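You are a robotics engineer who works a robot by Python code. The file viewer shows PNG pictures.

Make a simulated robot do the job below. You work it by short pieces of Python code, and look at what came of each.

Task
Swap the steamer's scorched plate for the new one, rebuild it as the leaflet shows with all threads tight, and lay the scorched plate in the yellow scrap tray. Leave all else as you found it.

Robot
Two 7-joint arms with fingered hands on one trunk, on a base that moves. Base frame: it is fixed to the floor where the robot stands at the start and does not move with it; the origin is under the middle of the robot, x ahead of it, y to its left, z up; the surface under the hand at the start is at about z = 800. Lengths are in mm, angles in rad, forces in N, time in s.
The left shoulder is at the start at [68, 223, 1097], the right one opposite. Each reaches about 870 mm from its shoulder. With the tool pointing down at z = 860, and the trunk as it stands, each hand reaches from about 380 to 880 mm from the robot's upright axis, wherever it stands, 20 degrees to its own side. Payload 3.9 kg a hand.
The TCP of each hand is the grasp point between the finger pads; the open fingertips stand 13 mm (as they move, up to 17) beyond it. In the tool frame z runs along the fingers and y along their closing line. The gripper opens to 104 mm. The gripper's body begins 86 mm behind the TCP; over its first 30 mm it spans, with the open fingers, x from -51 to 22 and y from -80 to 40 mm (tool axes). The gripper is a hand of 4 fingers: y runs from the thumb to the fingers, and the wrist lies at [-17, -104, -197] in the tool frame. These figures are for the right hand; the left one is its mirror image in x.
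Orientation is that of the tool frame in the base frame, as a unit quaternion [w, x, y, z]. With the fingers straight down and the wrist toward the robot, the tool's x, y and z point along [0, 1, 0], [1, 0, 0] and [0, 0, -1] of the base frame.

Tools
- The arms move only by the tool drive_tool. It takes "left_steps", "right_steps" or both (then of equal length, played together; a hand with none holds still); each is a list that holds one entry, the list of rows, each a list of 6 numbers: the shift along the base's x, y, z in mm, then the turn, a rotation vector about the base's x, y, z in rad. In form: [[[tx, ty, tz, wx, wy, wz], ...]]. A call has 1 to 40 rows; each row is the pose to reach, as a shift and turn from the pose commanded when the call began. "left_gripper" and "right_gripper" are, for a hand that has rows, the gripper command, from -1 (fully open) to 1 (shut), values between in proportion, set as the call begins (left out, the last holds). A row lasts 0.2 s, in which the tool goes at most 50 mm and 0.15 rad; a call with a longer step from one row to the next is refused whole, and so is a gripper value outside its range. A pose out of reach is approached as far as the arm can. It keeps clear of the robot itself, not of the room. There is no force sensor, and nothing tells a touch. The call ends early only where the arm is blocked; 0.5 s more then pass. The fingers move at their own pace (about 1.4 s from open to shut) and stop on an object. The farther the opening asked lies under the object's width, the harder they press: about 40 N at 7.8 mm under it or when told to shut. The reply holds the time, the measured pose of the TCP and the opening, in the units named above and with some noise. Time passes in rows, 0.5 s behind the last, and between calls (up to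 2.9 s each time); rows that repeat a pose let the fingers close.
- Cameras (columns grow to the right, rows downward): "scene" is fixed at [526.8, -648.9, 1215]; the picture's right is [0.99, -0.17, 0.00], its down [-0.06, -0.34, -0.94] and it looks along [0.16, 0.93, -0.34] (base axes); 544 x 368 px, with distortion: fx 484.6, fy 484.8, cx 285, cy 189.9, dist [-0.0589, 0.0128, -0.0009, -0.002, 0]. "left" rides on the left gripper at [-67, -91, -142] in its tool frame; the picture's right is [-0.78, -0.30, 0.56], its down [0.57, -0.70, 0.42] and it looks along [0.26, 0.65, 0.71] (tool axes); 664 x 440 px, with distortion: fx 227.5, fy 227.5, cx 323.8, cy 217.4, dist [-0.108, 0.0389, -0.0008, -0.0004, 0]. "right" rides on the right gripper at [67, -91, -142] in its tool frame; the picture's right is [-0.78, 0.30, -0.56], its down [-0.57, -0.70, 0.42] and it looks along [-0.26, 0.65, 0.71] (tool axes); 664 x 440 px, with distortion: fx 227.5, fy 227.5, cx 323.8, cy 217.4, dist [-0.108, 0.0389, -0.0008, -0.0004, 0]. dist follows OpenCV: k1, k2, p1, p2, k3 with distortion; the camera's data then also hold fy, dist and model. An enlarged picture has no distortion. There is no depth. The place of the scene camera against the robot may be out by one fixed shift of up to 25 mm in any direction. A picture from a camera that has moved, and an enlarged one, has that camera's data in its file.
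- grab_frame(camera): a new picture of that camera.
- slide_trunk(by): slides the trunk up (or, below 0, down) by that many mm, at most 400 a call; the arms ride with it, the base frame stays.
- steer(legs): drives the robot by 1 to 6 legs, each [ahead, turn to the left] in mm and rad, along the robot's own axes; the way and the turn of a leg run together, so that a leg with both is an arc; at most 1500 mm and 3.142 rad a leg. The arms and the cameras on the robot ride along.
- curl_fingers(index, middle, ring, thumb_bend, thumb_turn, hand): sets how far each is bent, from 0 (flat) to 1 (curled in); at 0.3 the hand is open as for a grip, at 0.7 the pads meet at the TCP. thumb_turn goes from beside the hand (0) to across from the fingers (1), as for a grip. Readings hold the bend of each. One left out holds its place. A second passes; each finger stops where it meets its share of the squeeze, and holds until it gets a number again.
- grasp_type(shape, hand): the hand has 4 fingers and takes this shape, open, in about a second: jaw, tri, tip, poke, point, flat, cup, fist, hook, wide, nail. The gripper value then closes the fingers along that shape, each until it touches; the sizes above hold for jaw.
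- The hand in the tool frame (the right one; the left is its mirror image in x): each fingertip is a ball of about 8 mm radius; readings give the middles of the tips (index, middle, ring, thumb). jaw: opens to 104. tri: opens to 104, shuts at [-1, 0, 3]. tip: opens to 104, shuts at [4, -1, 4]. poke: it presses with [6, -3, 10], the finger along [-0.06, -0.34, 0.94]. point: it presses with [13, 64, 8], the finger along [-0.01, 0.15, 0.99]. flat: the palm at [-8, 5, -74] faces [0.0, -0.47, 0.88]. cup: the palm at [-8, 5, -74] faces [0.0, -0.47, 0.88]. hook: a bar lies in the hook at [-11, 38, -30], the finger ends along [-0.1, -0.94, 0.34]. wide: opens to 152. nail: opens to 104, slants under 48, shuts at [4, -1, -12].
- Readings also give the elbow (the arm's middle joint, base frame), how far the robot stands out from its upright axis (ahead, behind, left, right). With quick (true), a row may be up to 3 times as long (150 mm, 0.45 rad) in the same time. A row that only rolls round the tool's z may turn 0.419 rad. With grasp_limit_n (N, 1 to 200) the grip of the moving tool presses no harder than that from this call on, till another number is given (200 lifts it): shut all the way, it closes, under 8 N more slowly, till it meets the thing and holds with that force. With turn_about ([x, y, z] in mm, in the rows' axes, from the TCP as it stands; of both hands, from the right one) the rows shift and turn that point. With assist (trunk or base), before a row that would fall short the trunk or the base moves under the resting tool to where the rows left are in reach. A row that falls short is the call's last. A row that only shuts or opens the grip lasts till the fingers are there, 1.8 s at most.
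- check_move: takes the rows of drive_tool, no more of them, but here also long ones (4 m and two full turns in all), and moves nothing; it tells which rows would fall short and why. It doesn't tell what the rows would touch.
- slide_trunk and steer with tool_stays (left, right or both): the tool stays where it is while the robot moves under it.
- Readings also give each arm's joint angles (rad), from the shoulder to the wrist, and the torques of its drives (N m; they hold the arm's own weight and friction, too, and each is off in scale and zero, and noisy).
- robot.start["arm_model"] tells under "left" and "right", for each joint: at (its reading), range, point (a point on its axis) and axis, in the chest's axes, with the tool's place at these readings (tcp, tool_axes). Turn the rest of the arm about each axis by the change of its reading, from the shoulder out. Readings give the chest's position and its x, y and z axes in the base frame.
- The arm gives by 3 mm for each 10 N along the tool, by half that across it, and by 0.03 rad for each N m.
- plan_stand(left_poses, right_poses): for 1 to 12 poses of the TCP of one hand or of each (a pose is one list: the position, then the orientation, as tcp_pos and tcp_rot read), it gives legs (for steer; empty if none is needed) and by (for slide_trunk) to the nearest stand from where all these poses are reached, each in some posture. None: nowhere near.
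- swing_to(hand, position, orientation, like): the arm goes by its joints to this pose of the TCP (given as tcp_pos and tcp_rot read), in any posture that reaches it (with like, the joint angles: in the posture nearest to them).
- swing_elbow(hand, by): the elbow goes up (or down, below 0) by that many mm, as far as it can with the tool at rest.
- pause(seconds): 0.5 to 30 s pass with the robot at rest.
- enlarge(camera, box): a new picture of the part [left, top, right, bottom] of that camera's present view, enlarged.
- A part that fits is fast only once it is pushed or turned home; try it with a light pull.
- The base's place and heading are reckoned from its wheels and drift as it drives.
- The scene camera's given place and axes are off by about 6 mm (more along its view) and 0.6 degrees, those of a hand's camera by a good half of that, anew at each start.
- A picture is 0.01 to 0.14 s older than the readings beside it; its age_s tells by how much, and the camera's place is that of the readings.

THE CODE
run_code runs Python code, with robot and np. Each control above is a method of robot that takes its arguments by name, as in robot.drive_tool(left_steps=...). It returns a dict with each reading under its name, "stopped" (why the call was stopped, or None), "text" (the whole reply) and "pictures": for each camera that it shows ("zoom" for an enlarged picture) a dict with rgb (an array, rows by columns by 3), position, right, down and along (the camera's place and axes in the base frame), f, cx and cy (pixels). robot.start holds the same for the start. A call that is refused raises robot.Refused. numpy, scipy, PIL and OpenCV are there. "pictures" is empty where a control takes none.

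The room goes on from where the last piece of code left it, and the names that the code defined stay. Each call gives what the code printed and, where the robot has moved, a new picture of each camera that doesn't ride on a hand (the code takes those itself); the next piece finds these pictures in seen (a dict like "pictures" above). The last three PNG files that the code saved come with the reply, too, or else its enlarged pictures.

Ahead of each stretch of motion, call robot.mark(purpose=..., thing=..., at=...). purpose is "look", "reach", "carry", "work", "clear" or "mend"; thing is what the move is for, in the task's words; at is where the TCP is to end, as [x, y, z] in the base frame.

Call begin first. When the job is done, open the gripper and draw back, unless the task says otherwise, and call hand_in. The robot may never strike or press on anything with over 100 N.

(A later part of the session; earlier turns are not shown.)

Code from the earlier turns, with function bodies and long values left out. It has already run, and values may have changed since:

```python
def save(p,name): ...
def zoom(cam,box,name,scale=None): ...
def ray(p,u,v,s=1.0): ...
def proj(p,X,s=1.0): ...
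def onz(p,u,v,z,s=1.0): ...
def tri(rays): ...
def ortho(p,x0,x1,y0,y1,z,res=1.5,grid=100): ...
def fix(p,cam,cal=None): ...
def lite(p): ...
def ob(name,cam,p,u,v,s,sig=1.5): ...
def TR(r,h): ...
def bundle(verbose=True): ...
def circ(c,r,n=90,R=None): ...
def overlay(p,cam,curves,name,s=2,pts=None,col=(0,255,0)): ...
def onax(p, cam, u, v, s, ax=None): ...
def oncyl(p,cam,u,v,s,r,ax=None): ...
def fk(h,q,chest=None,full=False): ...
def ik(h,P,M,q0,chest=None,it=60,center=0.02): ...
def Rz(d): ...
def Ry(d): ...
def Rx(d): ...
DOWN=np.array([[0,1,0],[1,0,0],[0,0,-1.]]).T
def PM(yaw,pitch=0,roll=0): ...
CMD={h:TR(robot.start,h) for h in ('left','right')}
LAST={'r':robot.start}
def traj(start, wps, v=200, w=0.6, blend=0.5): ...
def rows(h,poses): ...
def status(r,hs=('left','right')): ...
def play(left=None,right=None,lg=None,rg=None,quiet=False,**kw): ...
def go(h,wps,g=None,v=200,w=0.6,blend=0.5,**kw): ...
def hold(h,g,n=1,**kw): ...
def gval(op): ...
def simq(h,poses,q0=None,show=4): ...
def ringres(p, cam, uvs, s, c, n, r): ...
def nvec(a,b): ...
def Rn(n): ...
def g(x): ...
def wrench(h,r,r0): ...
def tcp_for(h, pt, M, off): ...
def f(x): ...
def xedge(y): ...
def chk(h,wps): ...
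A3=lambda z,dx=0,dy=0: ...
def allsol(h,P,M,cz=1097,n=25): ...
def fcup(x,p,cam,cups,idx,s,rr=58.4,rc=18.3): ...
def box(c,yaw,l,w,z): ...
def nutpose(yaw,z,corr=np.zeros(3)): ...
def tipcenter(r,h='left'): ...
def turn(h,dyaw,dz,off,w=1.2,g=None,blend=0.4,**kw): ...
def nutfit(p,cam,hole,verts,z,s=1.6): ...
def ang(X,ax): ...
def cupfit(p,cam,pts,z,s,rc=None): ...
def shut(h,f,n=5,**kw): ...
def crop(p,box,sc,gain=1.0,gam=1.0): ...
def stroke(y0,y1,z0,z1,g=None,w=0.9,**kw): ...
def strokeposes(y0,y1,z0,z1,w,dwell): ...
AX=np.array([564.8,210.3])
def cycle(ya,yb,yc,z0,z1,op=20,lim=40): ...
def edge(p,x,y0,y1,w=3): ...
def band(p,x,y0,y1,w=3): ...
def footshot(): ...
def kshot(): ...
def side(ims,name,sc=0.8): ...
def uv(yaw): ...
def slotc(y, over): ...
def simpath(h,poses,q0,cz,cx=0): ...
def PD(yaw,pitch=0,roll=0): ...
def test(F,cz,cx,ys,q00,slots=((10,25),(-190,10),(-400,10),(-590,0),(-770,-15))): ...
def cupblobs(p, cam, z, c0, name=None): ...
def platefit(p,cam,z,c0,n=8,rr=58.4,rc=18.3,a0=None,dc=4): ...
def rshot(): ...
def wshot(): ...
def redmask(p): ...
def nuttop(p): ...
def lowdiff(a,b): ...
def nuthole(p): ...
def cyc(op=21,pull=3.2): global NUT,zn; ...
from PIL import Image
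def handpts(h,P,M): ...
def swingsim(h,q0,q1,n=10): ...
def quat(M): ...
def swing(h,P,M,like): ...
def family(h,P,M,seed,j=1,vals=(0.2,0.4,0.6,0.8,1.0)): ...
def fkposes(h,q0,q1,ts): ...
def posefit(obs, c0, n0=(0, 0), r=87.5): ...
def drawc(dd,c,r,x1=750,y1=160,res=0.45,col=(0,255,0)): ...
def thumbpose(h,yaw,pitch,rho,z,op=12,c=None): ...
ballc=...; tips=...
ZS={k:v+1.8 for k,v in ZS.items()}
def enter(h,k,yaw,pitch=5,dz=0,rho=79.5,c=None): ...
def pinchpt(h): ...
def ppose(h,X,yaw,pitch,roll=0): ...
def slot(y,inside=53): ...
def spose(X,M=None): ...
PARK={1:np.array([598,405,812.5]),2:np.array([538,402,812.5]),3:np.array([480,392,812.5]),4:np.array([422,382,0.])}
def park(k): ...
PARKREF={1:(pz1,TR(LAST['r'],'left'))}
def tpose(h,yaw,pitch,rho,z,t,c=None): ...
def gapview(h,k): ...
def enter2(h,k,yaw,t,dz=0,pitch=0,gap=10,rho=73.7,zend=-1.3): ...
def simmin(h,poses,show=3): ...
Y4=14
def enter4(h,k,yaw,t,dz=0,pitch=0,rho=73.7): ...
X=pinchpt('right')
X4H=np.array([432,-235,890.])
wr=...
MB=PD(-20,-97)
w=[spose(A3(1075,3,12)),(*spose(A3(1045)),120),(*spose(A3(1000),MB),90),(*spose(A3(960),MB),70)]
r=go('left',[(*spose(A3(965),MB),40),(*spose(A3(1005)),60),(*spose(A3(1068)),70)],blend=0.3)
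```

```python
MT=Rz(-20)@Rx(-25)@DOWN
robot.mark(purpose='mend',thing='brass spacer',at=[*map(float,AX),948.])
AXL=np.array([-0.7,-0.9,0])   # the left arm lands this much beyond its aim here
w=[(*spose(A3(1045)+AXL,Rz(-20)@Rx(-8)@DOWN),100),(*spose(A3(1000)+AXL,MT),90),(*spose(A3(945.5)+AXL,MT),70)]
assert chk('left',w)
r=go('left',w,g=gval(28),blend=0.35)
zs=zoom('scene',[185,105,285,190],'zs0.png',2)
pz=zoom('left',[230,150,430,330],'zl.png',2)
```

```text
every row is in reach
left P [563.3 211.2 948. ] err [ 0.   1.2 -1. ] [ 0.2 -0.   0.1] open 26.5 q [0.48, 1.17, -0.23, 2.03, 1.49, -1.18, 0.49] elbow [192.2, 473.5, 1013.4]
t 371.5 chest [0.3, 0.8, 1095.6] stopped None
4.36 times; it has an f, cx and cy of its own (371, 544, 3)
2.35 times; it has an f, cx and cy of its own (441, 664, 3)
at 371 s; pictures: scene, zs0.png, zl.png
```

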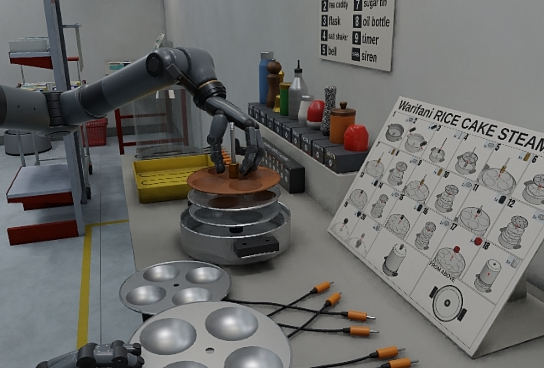

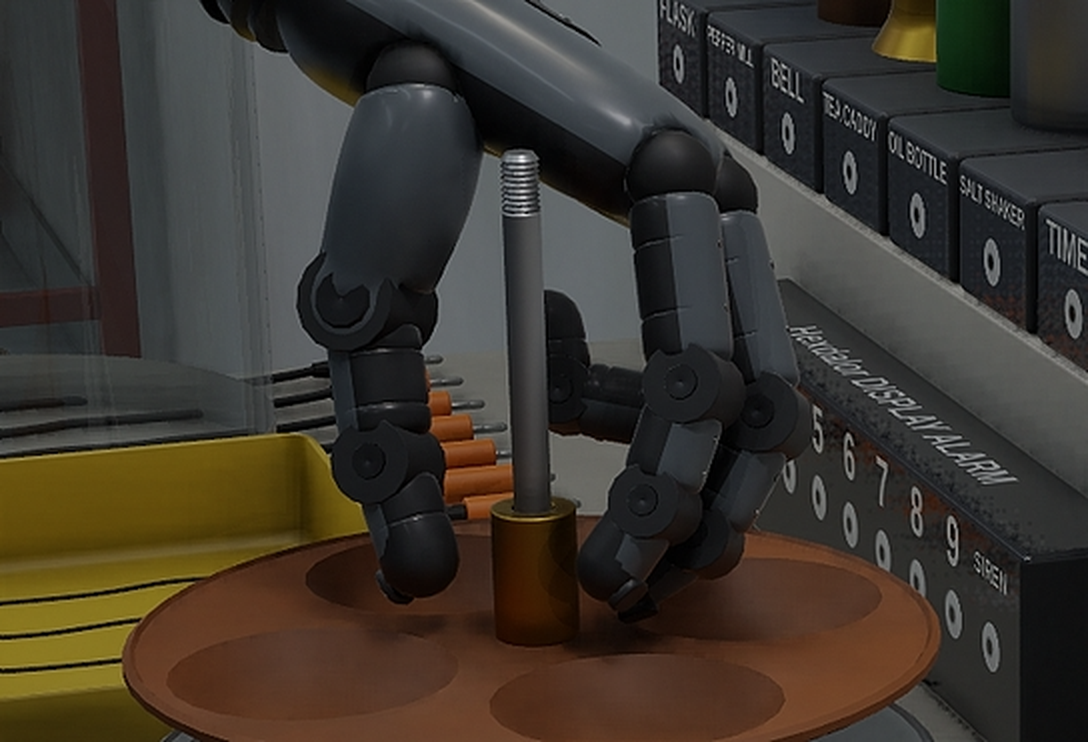

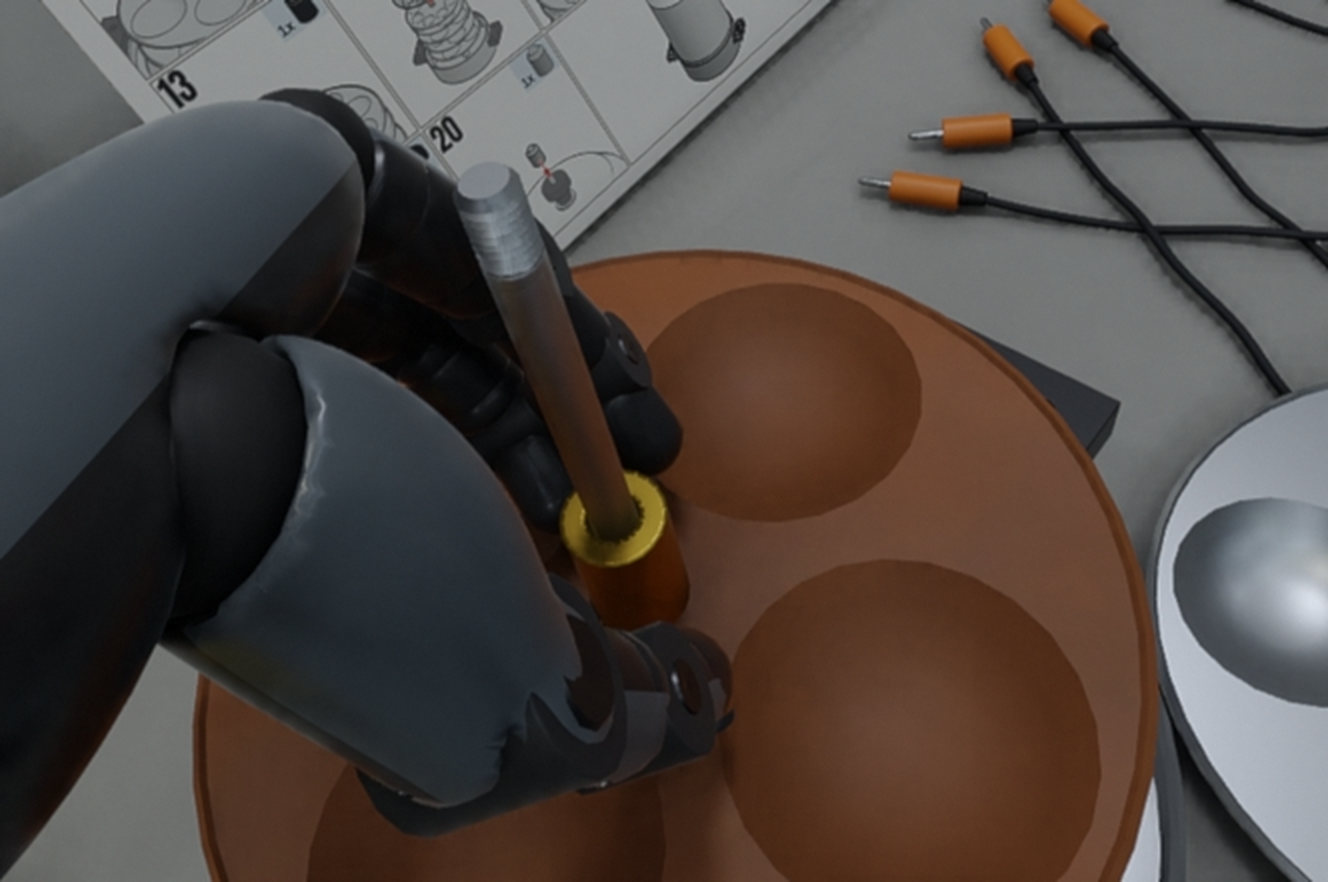

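```python
q=fix(pz,'left')
print('brass top',onz(q,615,520,957.3,2),'rod tip',onz(q,485,182,1032,2))
print(tri([ray(q,615,520,2),ray(fix(zs,'scene'),533,511,2)]),tri([ray(q,485,182,2),ray(fix(zs,'scene'),519,153,2)]))
print(onax(zs,'scene',519,153,2),onax(zs,'scene',515,153,2))
T=tips('left'); print(T.round(1)); 
overlay(pz,'left',[ballc(pz,'left',T[i],8) for i in (0,1,3)],'zl.png',2)
overlay(zs,'scene',[ballc(zs,'scene',T[i],8) for i in (0,1,3)],'zs.png',2)
```

```text
brass top [566.15 212.66 957.3 ] rod tip [ 566.39  212.29 1032.  ]
(array([566.67, 212.42, 956.04]), [0.2, 0.2]) (array([ 566.42,  212.27, 1031.94]), [0.0, 0.0])
[   1.46 1032.35] [   0.66 1032.37]
[[581.3 194.7 947.7]
 [587.5 210.8 939.7]
 [574.  260.1 984.2]
 [541.5 217.4 945.2]]
at 371 s; pictures: zl.png, zs.png
```

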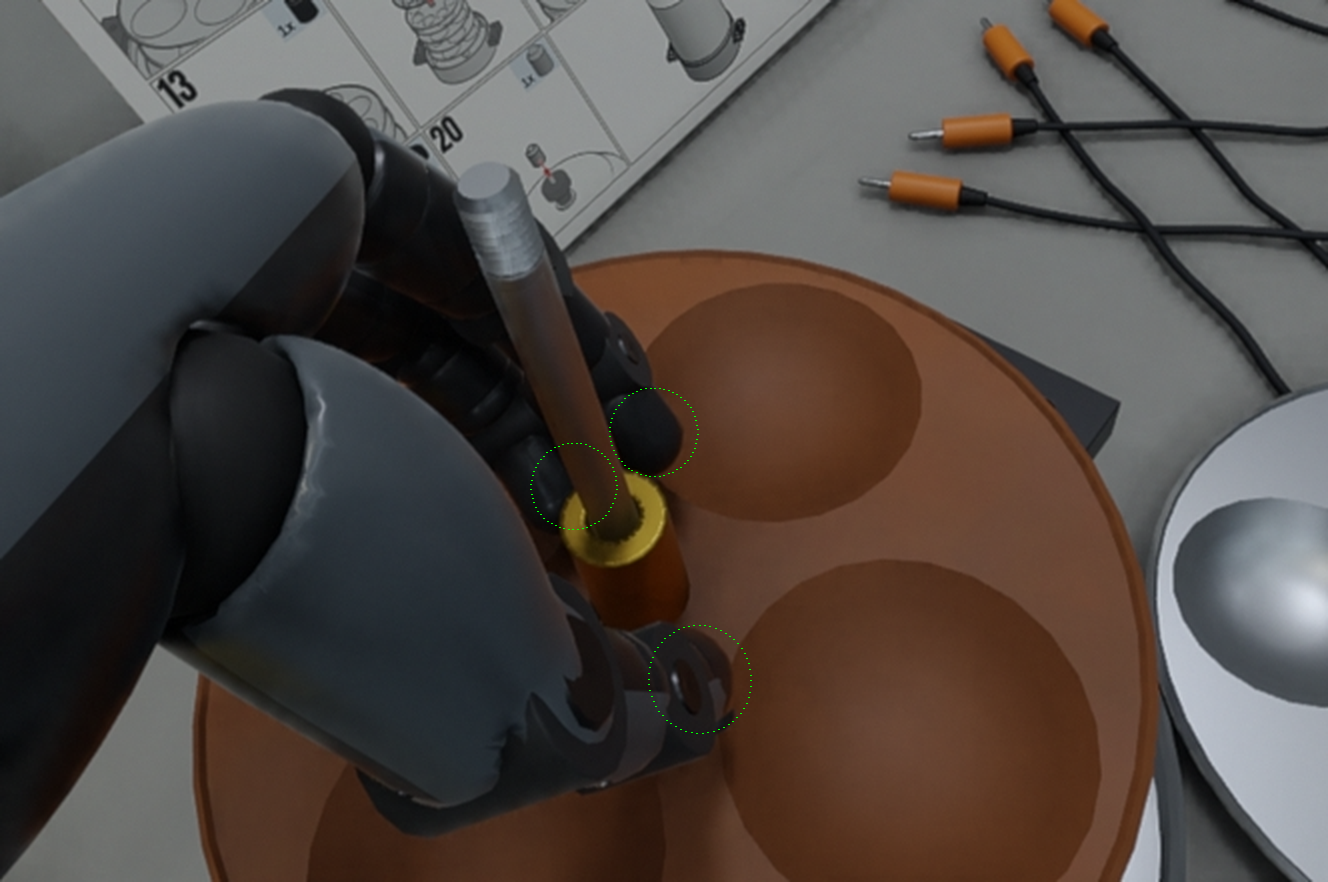

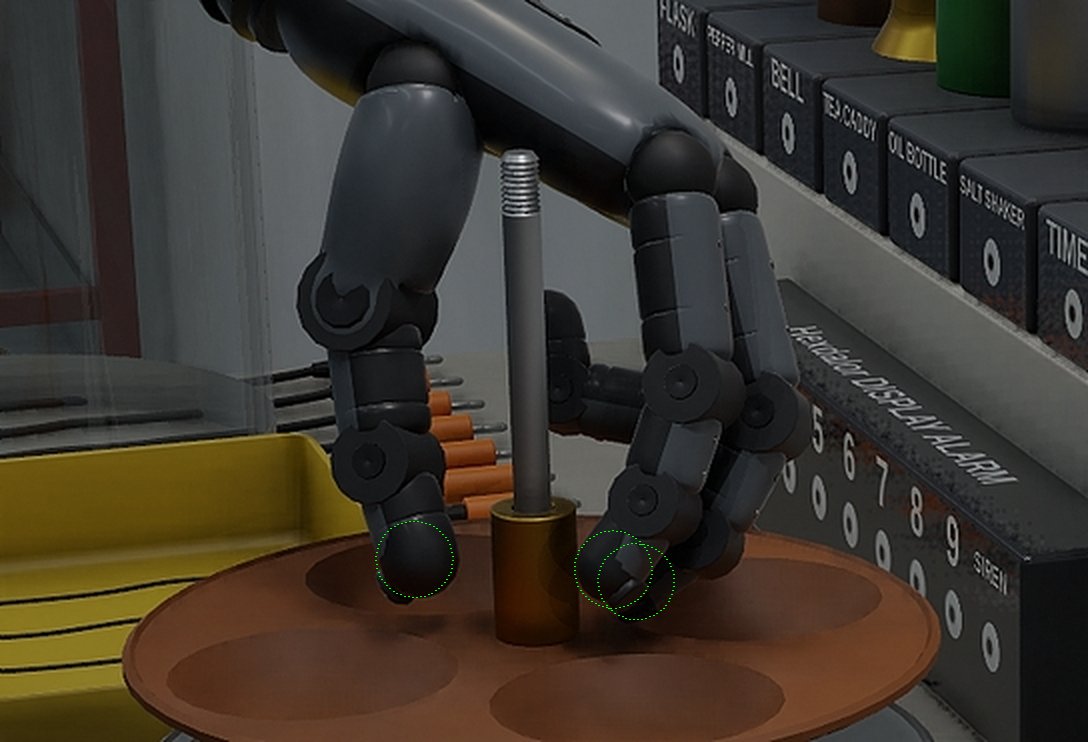

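```python
AXL=np.array([0.6,-1.4,0])
play(left=[spose(A3(945)+AXL,MT)]*3,lg=gval(9)); print(LAST['r']['left_fingertips'])
zs=zoom('scene',[185,105,285,190],'zs0.png',1)
robot.mark(purpose='carry',thing='brass spacer',at=[422,382,816])
r=go('left',[(*spose(A3(985)+AXL,MT),50)],blend=0.3); print(r['left_fingertips'])
zs=zoom('scene',[185,105,285,190],'zs.png',2)
pz=zoom('left',[230,150,430,330],'zl.png',1)
```

```text
left P [564.5 210.1 947.4] err [-0.1  0.6 -1.1] [0.3 0.1 0.2] open 12.5 q [0.48, 1.17, -0.23, 2.02, 1.49, -1.18, 0.49] elbow [193.9, 476.1, 1012.3]
t 372.6 chest [0.2, 0.8, 1095.6] stopped None
[[-7.7, 12.6, 3.7], [11.6, 12.6, 2.4], [30.5, -7.9, -55.9], [0.2, -11.4, 2.3]]
4.36 times; it has an f, cx and cy of its own (371, 544, 3)
left P [564.7 210.4 987.8] err [ 0.1  0.9 -0.7] [-0.1  0.2  0.1] open 10.6 q [0.55, 1.18, -0.2, 2.01, 1.55, -1.25, 0.52] elbow [201.5, 474.0, 1021.8]
t 374.3 chest [0.2, 0.8, 1095.6] stopped None
[[-7.6, 12.5, 3.7], [11.0, 13.5, 4.2], [30.2, -3.9, -63.9], [1.1, -13.1, 1.6]]
4.36 times; it has an f, cx and cy of its own (371, 544, 3)
2.35 times; it has an f, cx and cy of its own (441, 664, 3)
at 374 s; pictures: scene, zs0.png, zs.png, zl.png
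```

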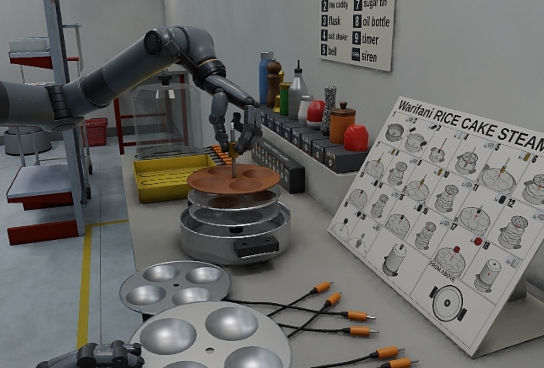

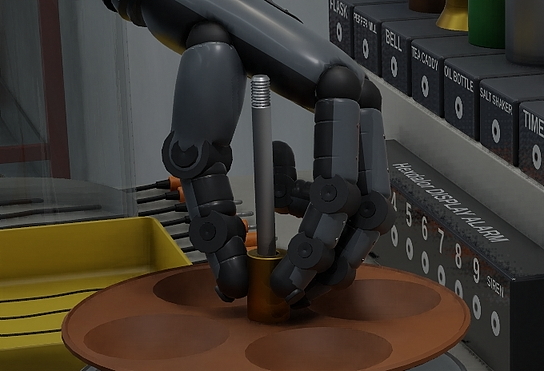

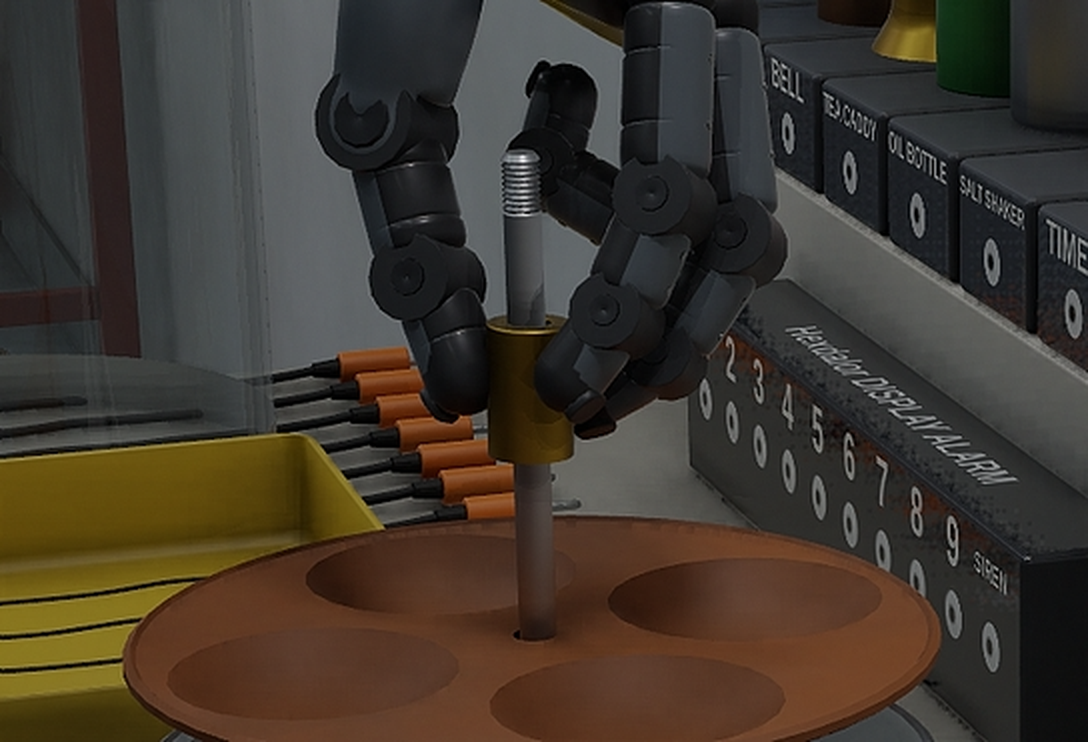

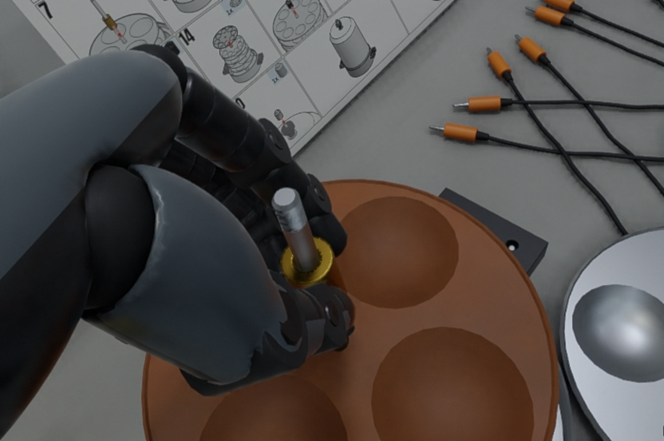

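```python
r=go('left',[(*spose(A3(1015)+[0.5,-0.8,0]),50)],w=0.45,blend=0.3); print(r['left_fingertips'])
zs=zoom('scene',[195,100,265,155],'zs.png',2)
pz=zoom('left',[280,200,400,310],'zl.png',1)
```

```text
left P [ 564.9  210.3 1017.5] err [ 1.   1.6 -0.8] [-0.1 -0.1  0.2] open 11.5 q [0.78, 1.24, -0.4, 2.14, 1.25, -1.42, 0.6] elbow [228.5, 471.6, 1065.7]
t 376.2 chest [0.3, 0.8, 1095.6] stopped None
[[-7.6, 12.5, 3.7], [10.5, 12.1, 3.1], [30.1, -5.2, -63.2], [-0.2, -14.5, 2.8]]
6.72 times; it has an f, cx and cy of its own (371, 544, 3)
3.89 times; it has an f, cx and cy of its own (441, 664, 3)
at 376 s; pictures: scene, zs.png, zl.png
```

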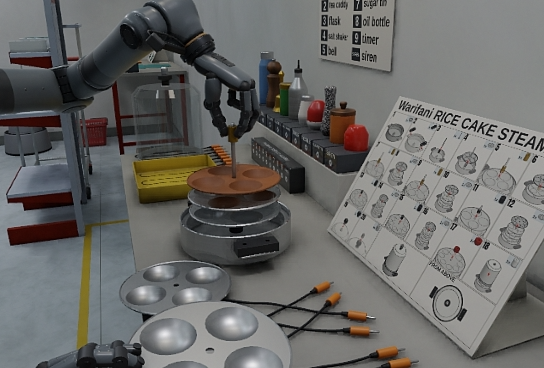

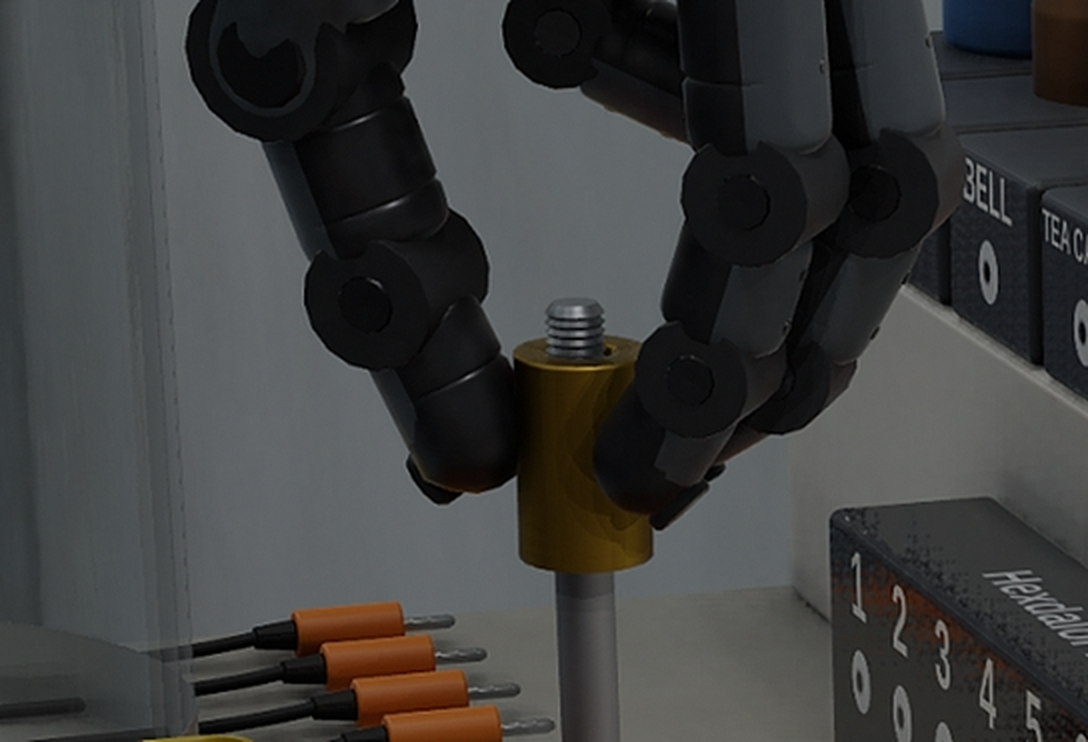

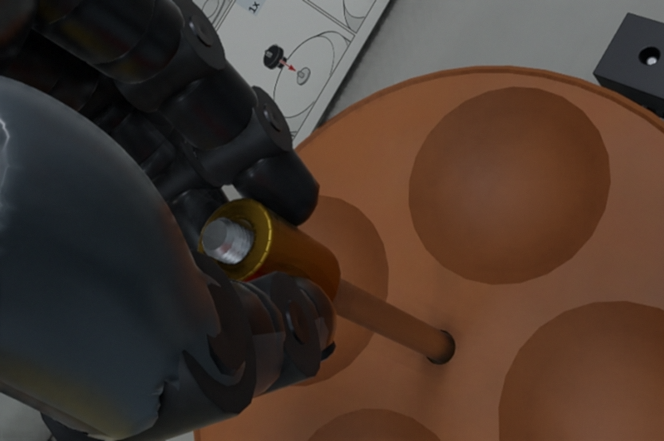

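```python
r=go('left',[(*spose(A3(1062)+[0.3,-0.6,0]),60)],blend=0.3); print(r['left_fingertips'])
zs=zoom('scene',[195,80,265,135],'zs.png',1)
pz=zoom('left',[280,200,400,310],'zl.png',1); BREF=(pz,zs,CMD['left'])
```

```text
left P [ 565.5  209.2 1063.9] err [ 1.8  0.3 -1.4] [-0.2  0.   0.2] open 10.7 q [0.91, 1.25, -0.39, 2.09, 1.34, -1.49, 0.59] elbow [248.1, 467.1, 1084.2]
t 377.9 chest [1.9, 0.4, 1095.0] stopped None
[[-7.6, 12.5, 3.7], [10.6, 12.6, 4.2], [30.7, -4.7, -64.2], [-0.7, -13.1, 2.8]]
6.71 times; it has an f, cx and cy of its own (371, 544, 3)
3.89 times; it has an f, cx and cy of its own (441, 664, 3)
at 378 s; pictures: scene, zs.png, zl.png
```

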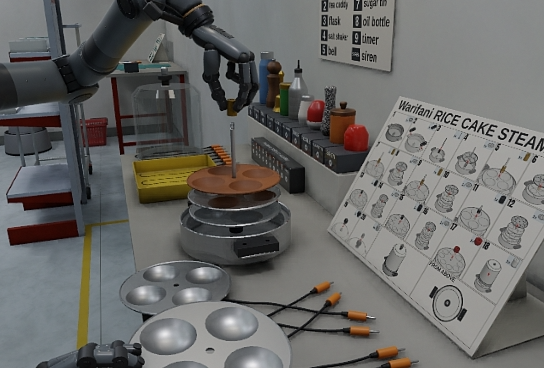

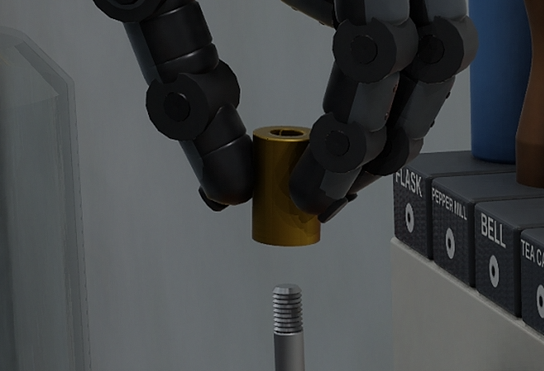

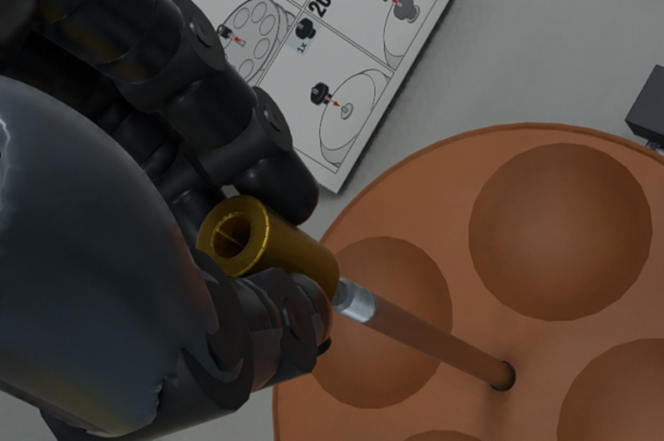

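```python
PARK[4]=np.array([425,378,816.6])
park(4)
robot.mark(purpose='clear',thing='brass spacer',at=[440,378,950])
hold('left',gval(28),2,quiet=True)
pz1=zoom('left',[280,200,400,310],'zl1.png',1)
PARKREF[4]=(pz1,TR(LAST['r'],'left'))
ps2=robot.enlarge(camera='scene',box=[175,150,290,210])['pictures']['zoom']
print(platefit(ps2,'scene',ZS[3]+1,AX,n=4,rr=50.3,rc=30,a0=20,dc=3))
pl=robot.grab_frame(camera='left')['pictures']['left']
Image.fromarray(pl['rgb']).resize((1328,880),Image.LANCZOS).save('l.png')
```

```text
every row is in reach
left P [425.8 377.  820.1] err [ 2.2 -0.2  0.2] [-0.1 -0.1  0.2] open 9.4 q [-0.43, 0.9, 0.32, 2.34, 1.04, -1.2, -0.02] elbow [-7.9, 454.1, 938.8]
t 381.4 chest [0.9, -0.2, 1098.6] stopped None
3.89 times; it has an f, cx and cy of its own (441, 664, 3)
(array([565.92, 210.14,  19.79]), np.float64(2.9631888960213977))
at 383 s; pictures: scene, zl1.png, l.png
```

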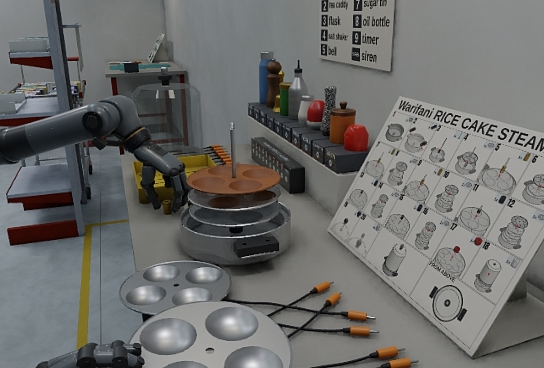

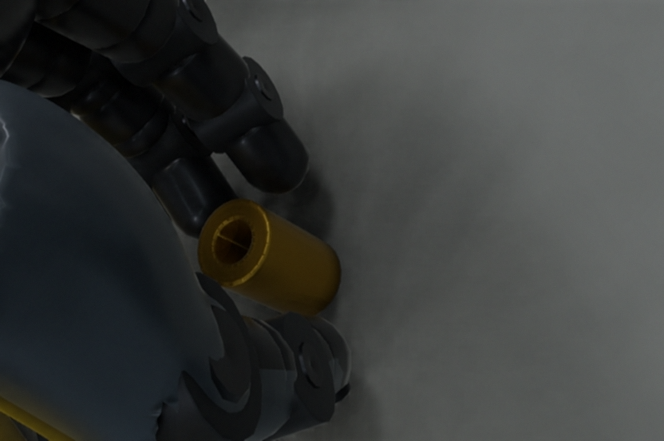

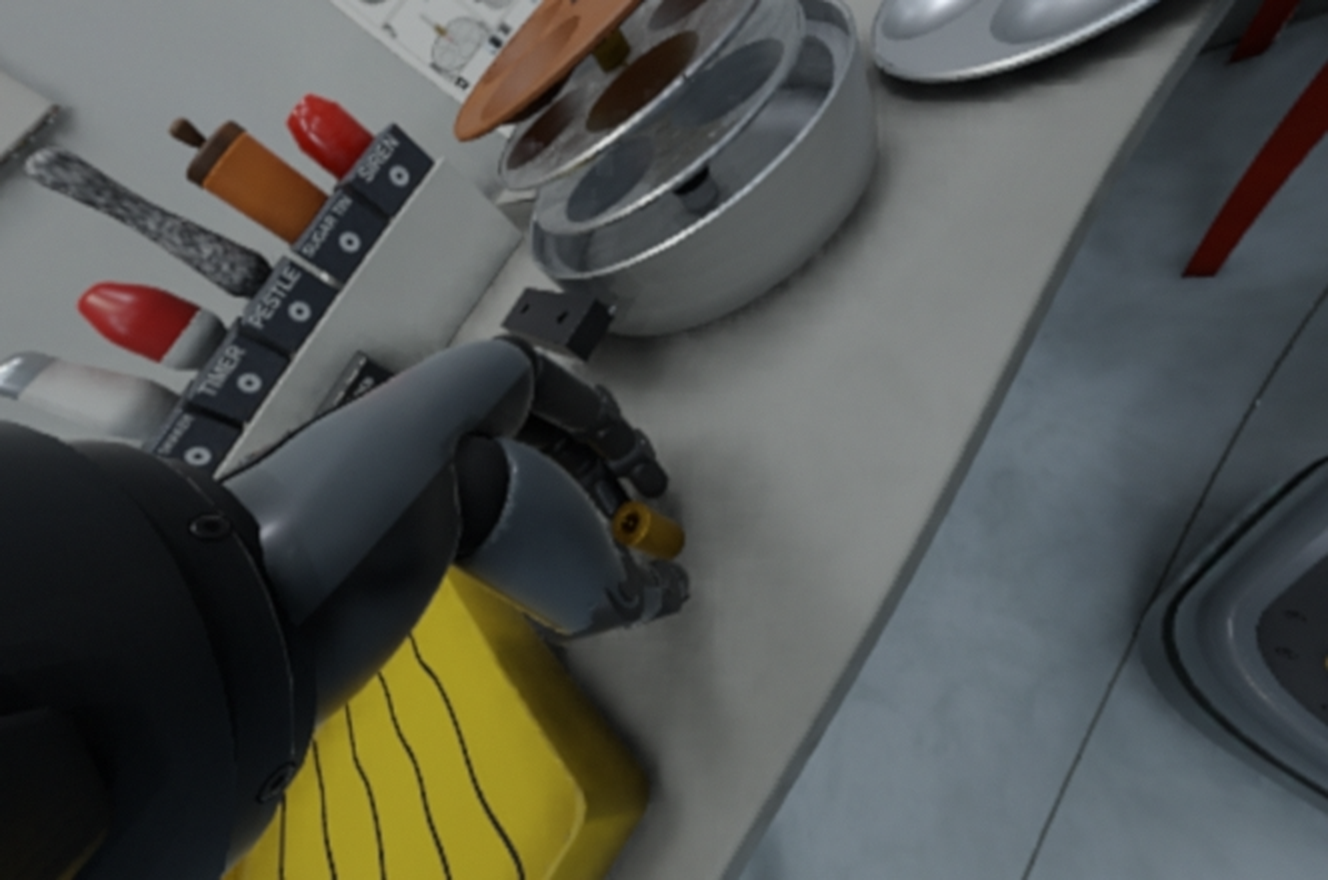

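```python
AX=AX+np.array([0.9,0.0])
SAL=(np.array([540,430,950.]),PD(-8,-80)); SBL=(np.array([570,440,985.]),PD(0,0))
wl0=[(*spose(PARK[4]+[0,0,40]),100),SAL]
qa=simq('left',traj(CMD['left'],wl0),show=0)[-1]; print(qa.round(2))
F=family('left',*SBL,[-0.06,1.,-0.41,2.15,1.52,0.92,-0.91],vals=(0.8,1.0,1.2))
swingsim('left',qa,F[1])
Y3=-10
T0=tpose('left',Y3,0,101,ZS[3]-12,[0,-13.2,3.2])
w3=[(np.array([480,350,975.]),PD(-5,0)),(T0[0]-25*uv(Y3)+[0,15,5],PD(Y3,0)),(*T0,100)]
_=simq('left',traj(SBL,w3),q0=F[1],show=2)
```

```text
[-0.06  1.12  0.33  2.09  1.12 -1.2   0.2 ]
[-0.28  0.8   0.06  1.96  1.02  0.62 -0.28] 0.000 [ 23. 431. 899.]
[-0.3   1.   -0.02  1.98  1.25  0.76 -0.39] 0.000 [ 26. 465. 942.]
[-0.29  1.2  -0.13  1.99  1.43  0.93 -0.44] 0.000 [ 40. 491. 989.]
0.0 [539. 430. 948.] lo [361. 365. 936.] hi [ 609.  493. 1124.] elb [ 86. 488. 978.]
0.1 [561. 416. 945.] lo [366. 365. 926.] hi [ 624.  489. 1100.] elb [ 80. 486. 974.]
0.2 [580. 403. 945.] lo [371. 365. 918.] hi [ 641.  484. 1076.] elb [ 75. 484. 970.]
0.3 [595. 394. 947.] lo [375. 360. 913.] hi [ 652.  481. 1052.] elb [ 70. 482. 966.]
0.4 [605. 389. 952.] lo [378. 356. 911.] hi [ 658.  479. 1047.] elb [ 64. 480. 962.]
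0.5 [611. 387. 958.] lo [380. 357. 911.] hi [ 658.  478. 1055.] elb [ 58. 478. 958.]
0.6 [613. 390. 965.] lo [381. 359. 913.] hi [ 652.  478. 1062.] elb [ 52. 476. 955.]
0.7 [610. 397. 972.] lo [381. 357. 911.] hi [ 640.  480. 1066.] elb [ 46. 473. 951.]
0.8 [602. 408. 978.] lo [380. 356. 884.] hi [ 623.  483. 1068.] elb [ 40. 471. 948.]
0.9 [589. 422. 983.] lo [377. 355. 859.] hi [ 601.  487. 1066.] elb [ 33. 468. 945.]
1.0 [570. 440. 985.] lo [373. 355. 835.] hi [ 583.  491. 1060.] elb [ 26. 465. 942.]
0 [564. 434. 984.] [-0.32  0.98 -0.01  2.    1.23  0.76 -0.39] err 0.0 0.00 elb [ 21. 462. 941.]
2 [525. 395. 980.] [-0.46  0.93  0.    2.15  1.16  0.76 -0.41] err 0.0 0.00 elb [-16. 450. 938.]
4 [480. 341. 970.] [-0.6   0.87 -0.05  2.3   1.04  0.78 -0.43] err 0.0 0.00 elb [-54. 434. 938.]
6 [452. 280. 947.] [-0.63  0.81 -0.22  2.36  0.9   0.82 -0.47] err 0.0 0.00 elb [-68. 418. 930.]
8 [452. 238. 932.] [-0.57  0.75 -0.34  2.34  0.83  0.81 -0.52] err 0.0 0.00 elb [-61. 403. 909.]
10 [463. 228. 930.] [-0.53  0.69 -0.36  2.31  0.8   0.77 -0.53] err 0.0 0.00 elb [-53. 392. 895.]
at 383 s; pictures: none, as the robot has not moved
```

```python
robot.mark(purpose='reach',thing='scorched plate',at=[float(x) for x in T0[0]+26*uv(Y3)])
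SAL=(np.array([530,405,965.]),PD(-8,-80)); SBL=(np.array([555,405,1005.]),PD(-3,0))
wl0=[(*spose(PARK[4]+[0,0,40]),100),SAL]
qa=simq('left',traj(CMD['left'],wl0),show=0)[-1]
qT=family('left',*SBL,F[1],vals=(0.95,))[0]
def fkpath(h,q0,q1,ts):
    ch=LAST['r']['chest position']; return [fk(h,np.array(q0)*(1-t)+np.array(q1)*t,ch) for t in ts]
tc=(-0.4-qa[5])/(qT[5]-qa[5]); print(tc)
wl1=wl0+fkpath('left',qa,qT,[tc/2,tc])
t=traj(CMD['left'],wl1,200,0.62); print(len(t))
assert chk('left',wl1)
play(left=t[:3],quiet=True) if False else None
r=play(left=t)
print((qa*(1-tc)+qT*tc).round(2))
```

```text
[-0.36  0.95  0.04  2.11  1.24  0.68 -0.41] 0.000 [ 10. 457. 935.]
0.43721683105171283
14
every row is in reach
left P [591.9 354.4 970.1] err [1.2 2.5 0. ] [-0.1 -0.2 -0.2] open 26.7 q [-0.08, 0.75, 0.3, 2.14, 1.16, -0.68, -0.23] elbow [77.0, 430.5, 897.7]
t 386.0 chest [1.0, -0.1, 1098.6] stopped None
[-0.2   1.05  0.21  2.15  1.16 -0.4  -0.02]
at 386 s; pictures: scene
```

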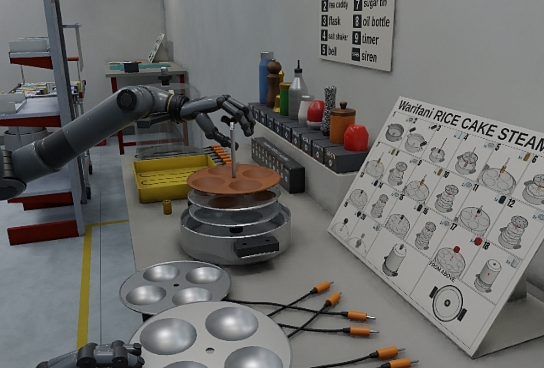

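```python
qa=np.array(LAST['r']['left_joint angles'])
qm=qa+np.array([-0.28,0.0,-0.12,0.02,-0.05,1.05,-0.1])
ps_=fkposes('left',qa,qm,np.linspace(0,1,9)[1:])
for p in ps_: print(p[0].round(0),handpts('left',*p).min(0).round(0))
print(ps_[-1][1].round(2))
if chk('left',ps_) and min(handpts('left',*p)[:,2].min() for p in ps_)>848:
    play(left=ps_,lg=gval(9))
    print(qm.round(2))
```

```text
[594. 356. 975.] [366. 326. 929.]
[595. 360. 981.] [364. 333. 931.]
[594. 366. 987.] [362. 334. 934.]
[590. 373. 992.] [359. 333. 938.]
[584. 380. 998.] [356. 332. 925.]
[ 576.  388. 1004.] [352. 331. 911.]
[ 566.  397. 1010.] [349. 331. 897.]
[ 553.  407. 1015.] [344. 331. 884.]
[[ 0.07  0.1   0.99]
 [ 1.    0.02 -0.07]
 [-0.02  1.   -0.1 ]]
every row is in reach
left P [ 555.6  407.  1016.3] err [2.6 0.5 1.4] [ 0.1 -0.2 -0. ] open 8.8 q [-0.14, 0.19, 0.57, 2.19, 1.92, -0.42, -1.35] elbow [49.5, 293.5, 815.4]
t 388.1 chest [-0.8, -0.2, 1098.5] stopped None
[-0.36  0.75  0.18  2.16  1.11  0.37 -0.33]
at 388 s; pictures: scene
```

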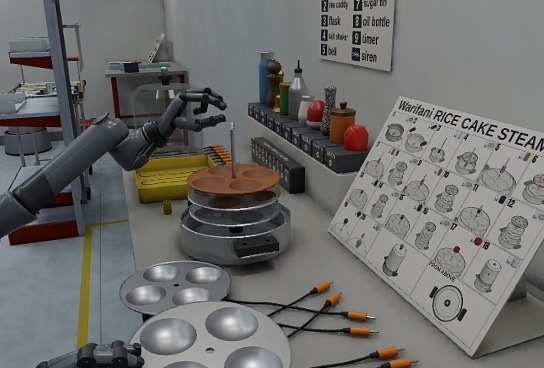

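```python
T0=tpose('left',Y3,0,101,ZS[3]-12,[0,-13.2,3.2])
w3=[(np.array([480,350,985.]),PD(-5,0)),(T0[0]-25*uv(Y3)+[0,15,5],PD(Y3,0)),(*T0,100)]
Xp=A3(ZS[3]+6)-74.3*uv(Y3)
wlift=[ppose('left',Xp,Y3,0),ppose('left',Xp+[0,0,40],Y3,10),ppose('left',Xp+[0,0,80],Y3,20),ppose('left',[Xp[0],Xp[1],1075],Y3,20)]
wtray=[ppose('left',[450,400,1050],0,20),ppose('left',[372,560,930],9,15),ppose('left',[368,563,855],9,0)]
wA=[ppose('left',[300,540,900],9,0),ppose('left',[300,200,880],0,5),ppose('left',[345,35,812],2,10),ppose('left',[383,35,812],2,10),ppose('left',[383,35,880],2,20),ppose('left',[440,150,1060],-5,20),ppose('left',[Xp[0],Xp[1],1060],Y3,20),ppose('left',Xp+[0,0,40],Y3,10),ppose('left',Xp,Y3,0)]
print(chk('left',w3+wlift)); print(chk('left',w3+wlift+wtray)); print(chk('left',w3+wlift+wtray+wA))
simmin('left',traj(CMD['left'],w3+wlift+wtray+wA,250),3)
```

```text
every row is in reach
True
every row is in reach
True
left hand would fall short: row 12, 13, 14, 15, 16, 17, 18 (row 12: the arm would meet the robot's body; short by 242.0 mm and 0.122 rad; another posture of the arm reaches the last pose; with assist the robot looks for a place from which the rows are in reach)
left fingertips at the last pose, as now bent (base frame): [[494.0, 215.0, 945.0], [497.0, 234.0, 946.0], [443.0, 263.0, 926.0], [494.0, 223.0, 920.0]]
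False
0 [ 545.  400. 1011.] [-0.17  0.14  0.57  2.22  1.94 -0.44 -1.38] err 0.0 elb [ 42. 280. 815.] wr [342. 430. 924.]
3 [468. 318. 969.] [-0.4  -0.26  0.53  2.36  2.14 -0.77 -1.74] err 0.0 elb [-14. 159. 827.] wr [275. 357. 865.]
6 [462. 233. 933.] [-0.55 -0.38  0.3   2.33  2.17 -0.87 -1.96] err 0.0 elb [-37. 117. 848.] wr [272. 284. 828.]
9 [490. 223. 990.] [-0.35 -0.38  0.33  2.23  2.34 -0.92 -2.12] err 0.0 elb [ 10. 123. 832.] wr [330. 268. 842.]
12 [ 480.  267. 1064.] [-0.24 -0.33  0.44  2.33  2.39 -0.82 -2.04] err 0.0 elb [ 32. 142. 822.] wr [334. 303. 899.]
15 [ 444.  402. 1038.] [-0.18 -0.21  0.82  2.2   2.55 -0.9  -1.95] err 0.0 elb [ 40. 184. 812.] wr [293. 418. 874.]
18 [392. 514. 961.] [-0.17 -0.08  1.08  1.89  2.65 -1.09 -1.95] err 0.0 elb [ 34. 224. 810.] wr [232. 512. 806.]
21 [361. 559. 878.] [-0.26 -0.01  1.12  1.73  2.57 -1.13 -1.92] err 0.0 elb [  4. 243. 816.] wr [172. 546. 760.]
24 [300. 497. 895.] [-0.49 -0.22  1.08  2.04  2.6  -1.12 -1.84] err 0.0 elb [-53. 177. 837.] wr [104. 487. 788.]
27 [298. 352. 887.] [-0.88 -0.38  0.6   2.22  2.73 -1.18 -2.16] err 0.1 elb [-112.  109.  894.] wr [106. 355. 774.]
30 [301. 207. 874.] [-1.13 -0.37  0.08  2.22  2.71 -1.3  -2.52] err 6.3 elb [-143.   86.  939.] wr [121. 221. 754.]
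33 [334.  75. 827.] [-0.99 -0.38 -0.19  1.88  2.66 -1.4  -2.94] err 0.0 elb [-118.   85.  914.] wr [155.  87. 694.]
36 [384.  41. 869.] [-0.79 -0.38 -0.23  1.82  2.65 -1.38 -2.98] err 11.9 elb [-82.  94. 882.] wr [218.  60. 705.]
39 [417. 106. 991.] [-0.73 -0.32 -0.19  2.23  2.66 -1.03 -2.8 ] err 0.0 elb [-78. 113. 869.] wr [269. 129. 825.]
42 [ 472.  196. 1051.] [-0.4  -0.16  0.15  2.32  2.67 -0.73 -2.43] err 0.0 elb [-14. 177. 823.] wr [325. 235. 888.]
45 [490. 223. 957.] [-0.46 -0.04  0.2   2.21  2.63 -0.68 -2.32] err 0.0 elb [-35. 211. 826.] wr [310. 271. 834.]
47 [490. 223. 933.] [-0.5   0.    0.18  2.22  2.61 -0.61 -2.3 ] err 0.0 elb [-47. 222. 831.] wr [299. 273. 829.]
at 388 s; pictures: scene
```

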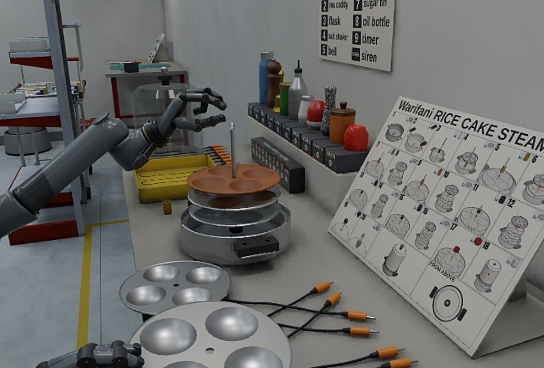

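```python
qa=np.array(LAST['r']['left_joint angles'])
SBL=(np.array([545,400,1015.]),PD(-4,0))
F=family('left',*SBL,[-0.36,0.85,0.1,2.15,1.15,0.5,-0.35],vals=(0.5,0.7,0.9))
swingsim('left',qa,F[1],5)
try:
    swing('left',*SBL,F[1])
except robot.Refused as e: print(e)
```

```text
[-0.29  0.5   0.16  2.08  0.48  0.41  0.09] 0.000 [ 12. 365. 850.]
[-0.35  0.7   0.12  2.13  0.91  0.48 -0.22] 0.000 [ -0. 410. 885.]
[-0.39  0.9   0.09  2.16  1.18  0.62 -0.38] 0.000 [ -1. 449. 927.]
0.0 [ 555.  407. 1014.] lo [346. 333. 882.] hi [ 568.  467. 1093.] elb [ 50. 293. 816.]
0.2 [566. 426. 995.] lo [345. 337. 881.] hi [ 579.  483. 1077.] elb [ 39. 319. 825.]
0.4 [569. 441. 988.] lo [346. 341. 879.] hi [ 584.  496. 1071.] elb [ 28. 344. 836.]
0.6 [566. 444. 992.] lo [348. 341. 875.] hi [ 580.  497. 1075.] elb [ 17. 367. 850.]
0.8 [ 559.  431. 1004.] lo [349. 336. 871.] hi [ 572.  484. 1083.] elb [  8. 389. 867.]
1.0 [ 545.  400. 1015.] lo [350. 326. 865.] hi [ 558.  460. 1090.] elb [ -0. 410. 885.]
left P [ 544.1  399.4 1015.9] err [-0.9 -0.6  0.9] [ 0.1 -0.2  0.2] open 8.8 q [-0.36, 0.75, 0.11, 2.14, 0.99, 0.52, -0.27] elbow [-4.8, 421.6, 898.4]
t 389.8 chest [-0.8, -0.1, 1098.7] stopped None
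clock: 389.8
at 390 s; pictures: scene
```

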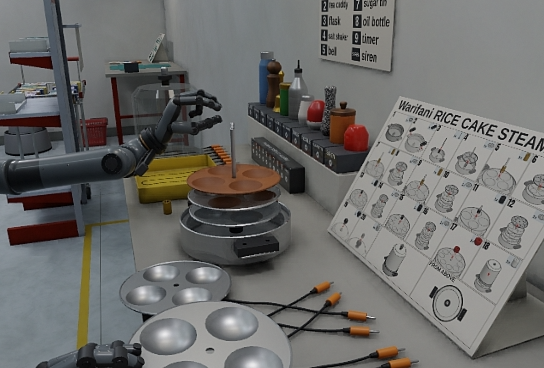

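```python
w3=[(np.array([470,335,985.]),PD(-6,0)),(T0[0]-25*uv(Y3)+[0,15,5],PD(Y3,0)),(*T0,100)]
ok=chk('left',w3+wlift+wtray+wA)
if chk('left',w3):
    go('left',w3,v=200)
    p=gapview('left',3)
    pz=zoom('left',[290,170,430,310],'zl.png',1.5)
    T=tips('left'); overlay(pz,'left',[circ(A3(ZS[k]),86,720) for k in (3,2)]+[ballc(pz,'left',T[i],8) for i in (0,1,3)],'zl.png',2)
```

```text
every row is in reach
every row is in reach
left P [463.7 228.2 930.4] err [ 0.6 -0.2  0.6] [-0.2  0.   0.3] open 8.8 q [-0.54, 0.62, -0.34, 2.3, 0.73, 0.73, -0.47] elbow [-62.5, 375.1, 885.7]
t 392.1 chest [-0.8, -0.1, 1098.5] stopped None
6.02 times; it has an f, cx and cy of its own (371, 544, 3)
thumb [466.54 227.56 917.7 ] rho 100.65398610270931 [[-7.2, 12.5, 3.5], [11.4, 12.7, 4.1], [29.1, -6.3, -53.7], [-0.1, -12.7, 2.9]]
3.03 times; it has an f, cx and cy of its own (441, 664, 3)
at 392 s; pictures: scene, zs.png, zl.png
```

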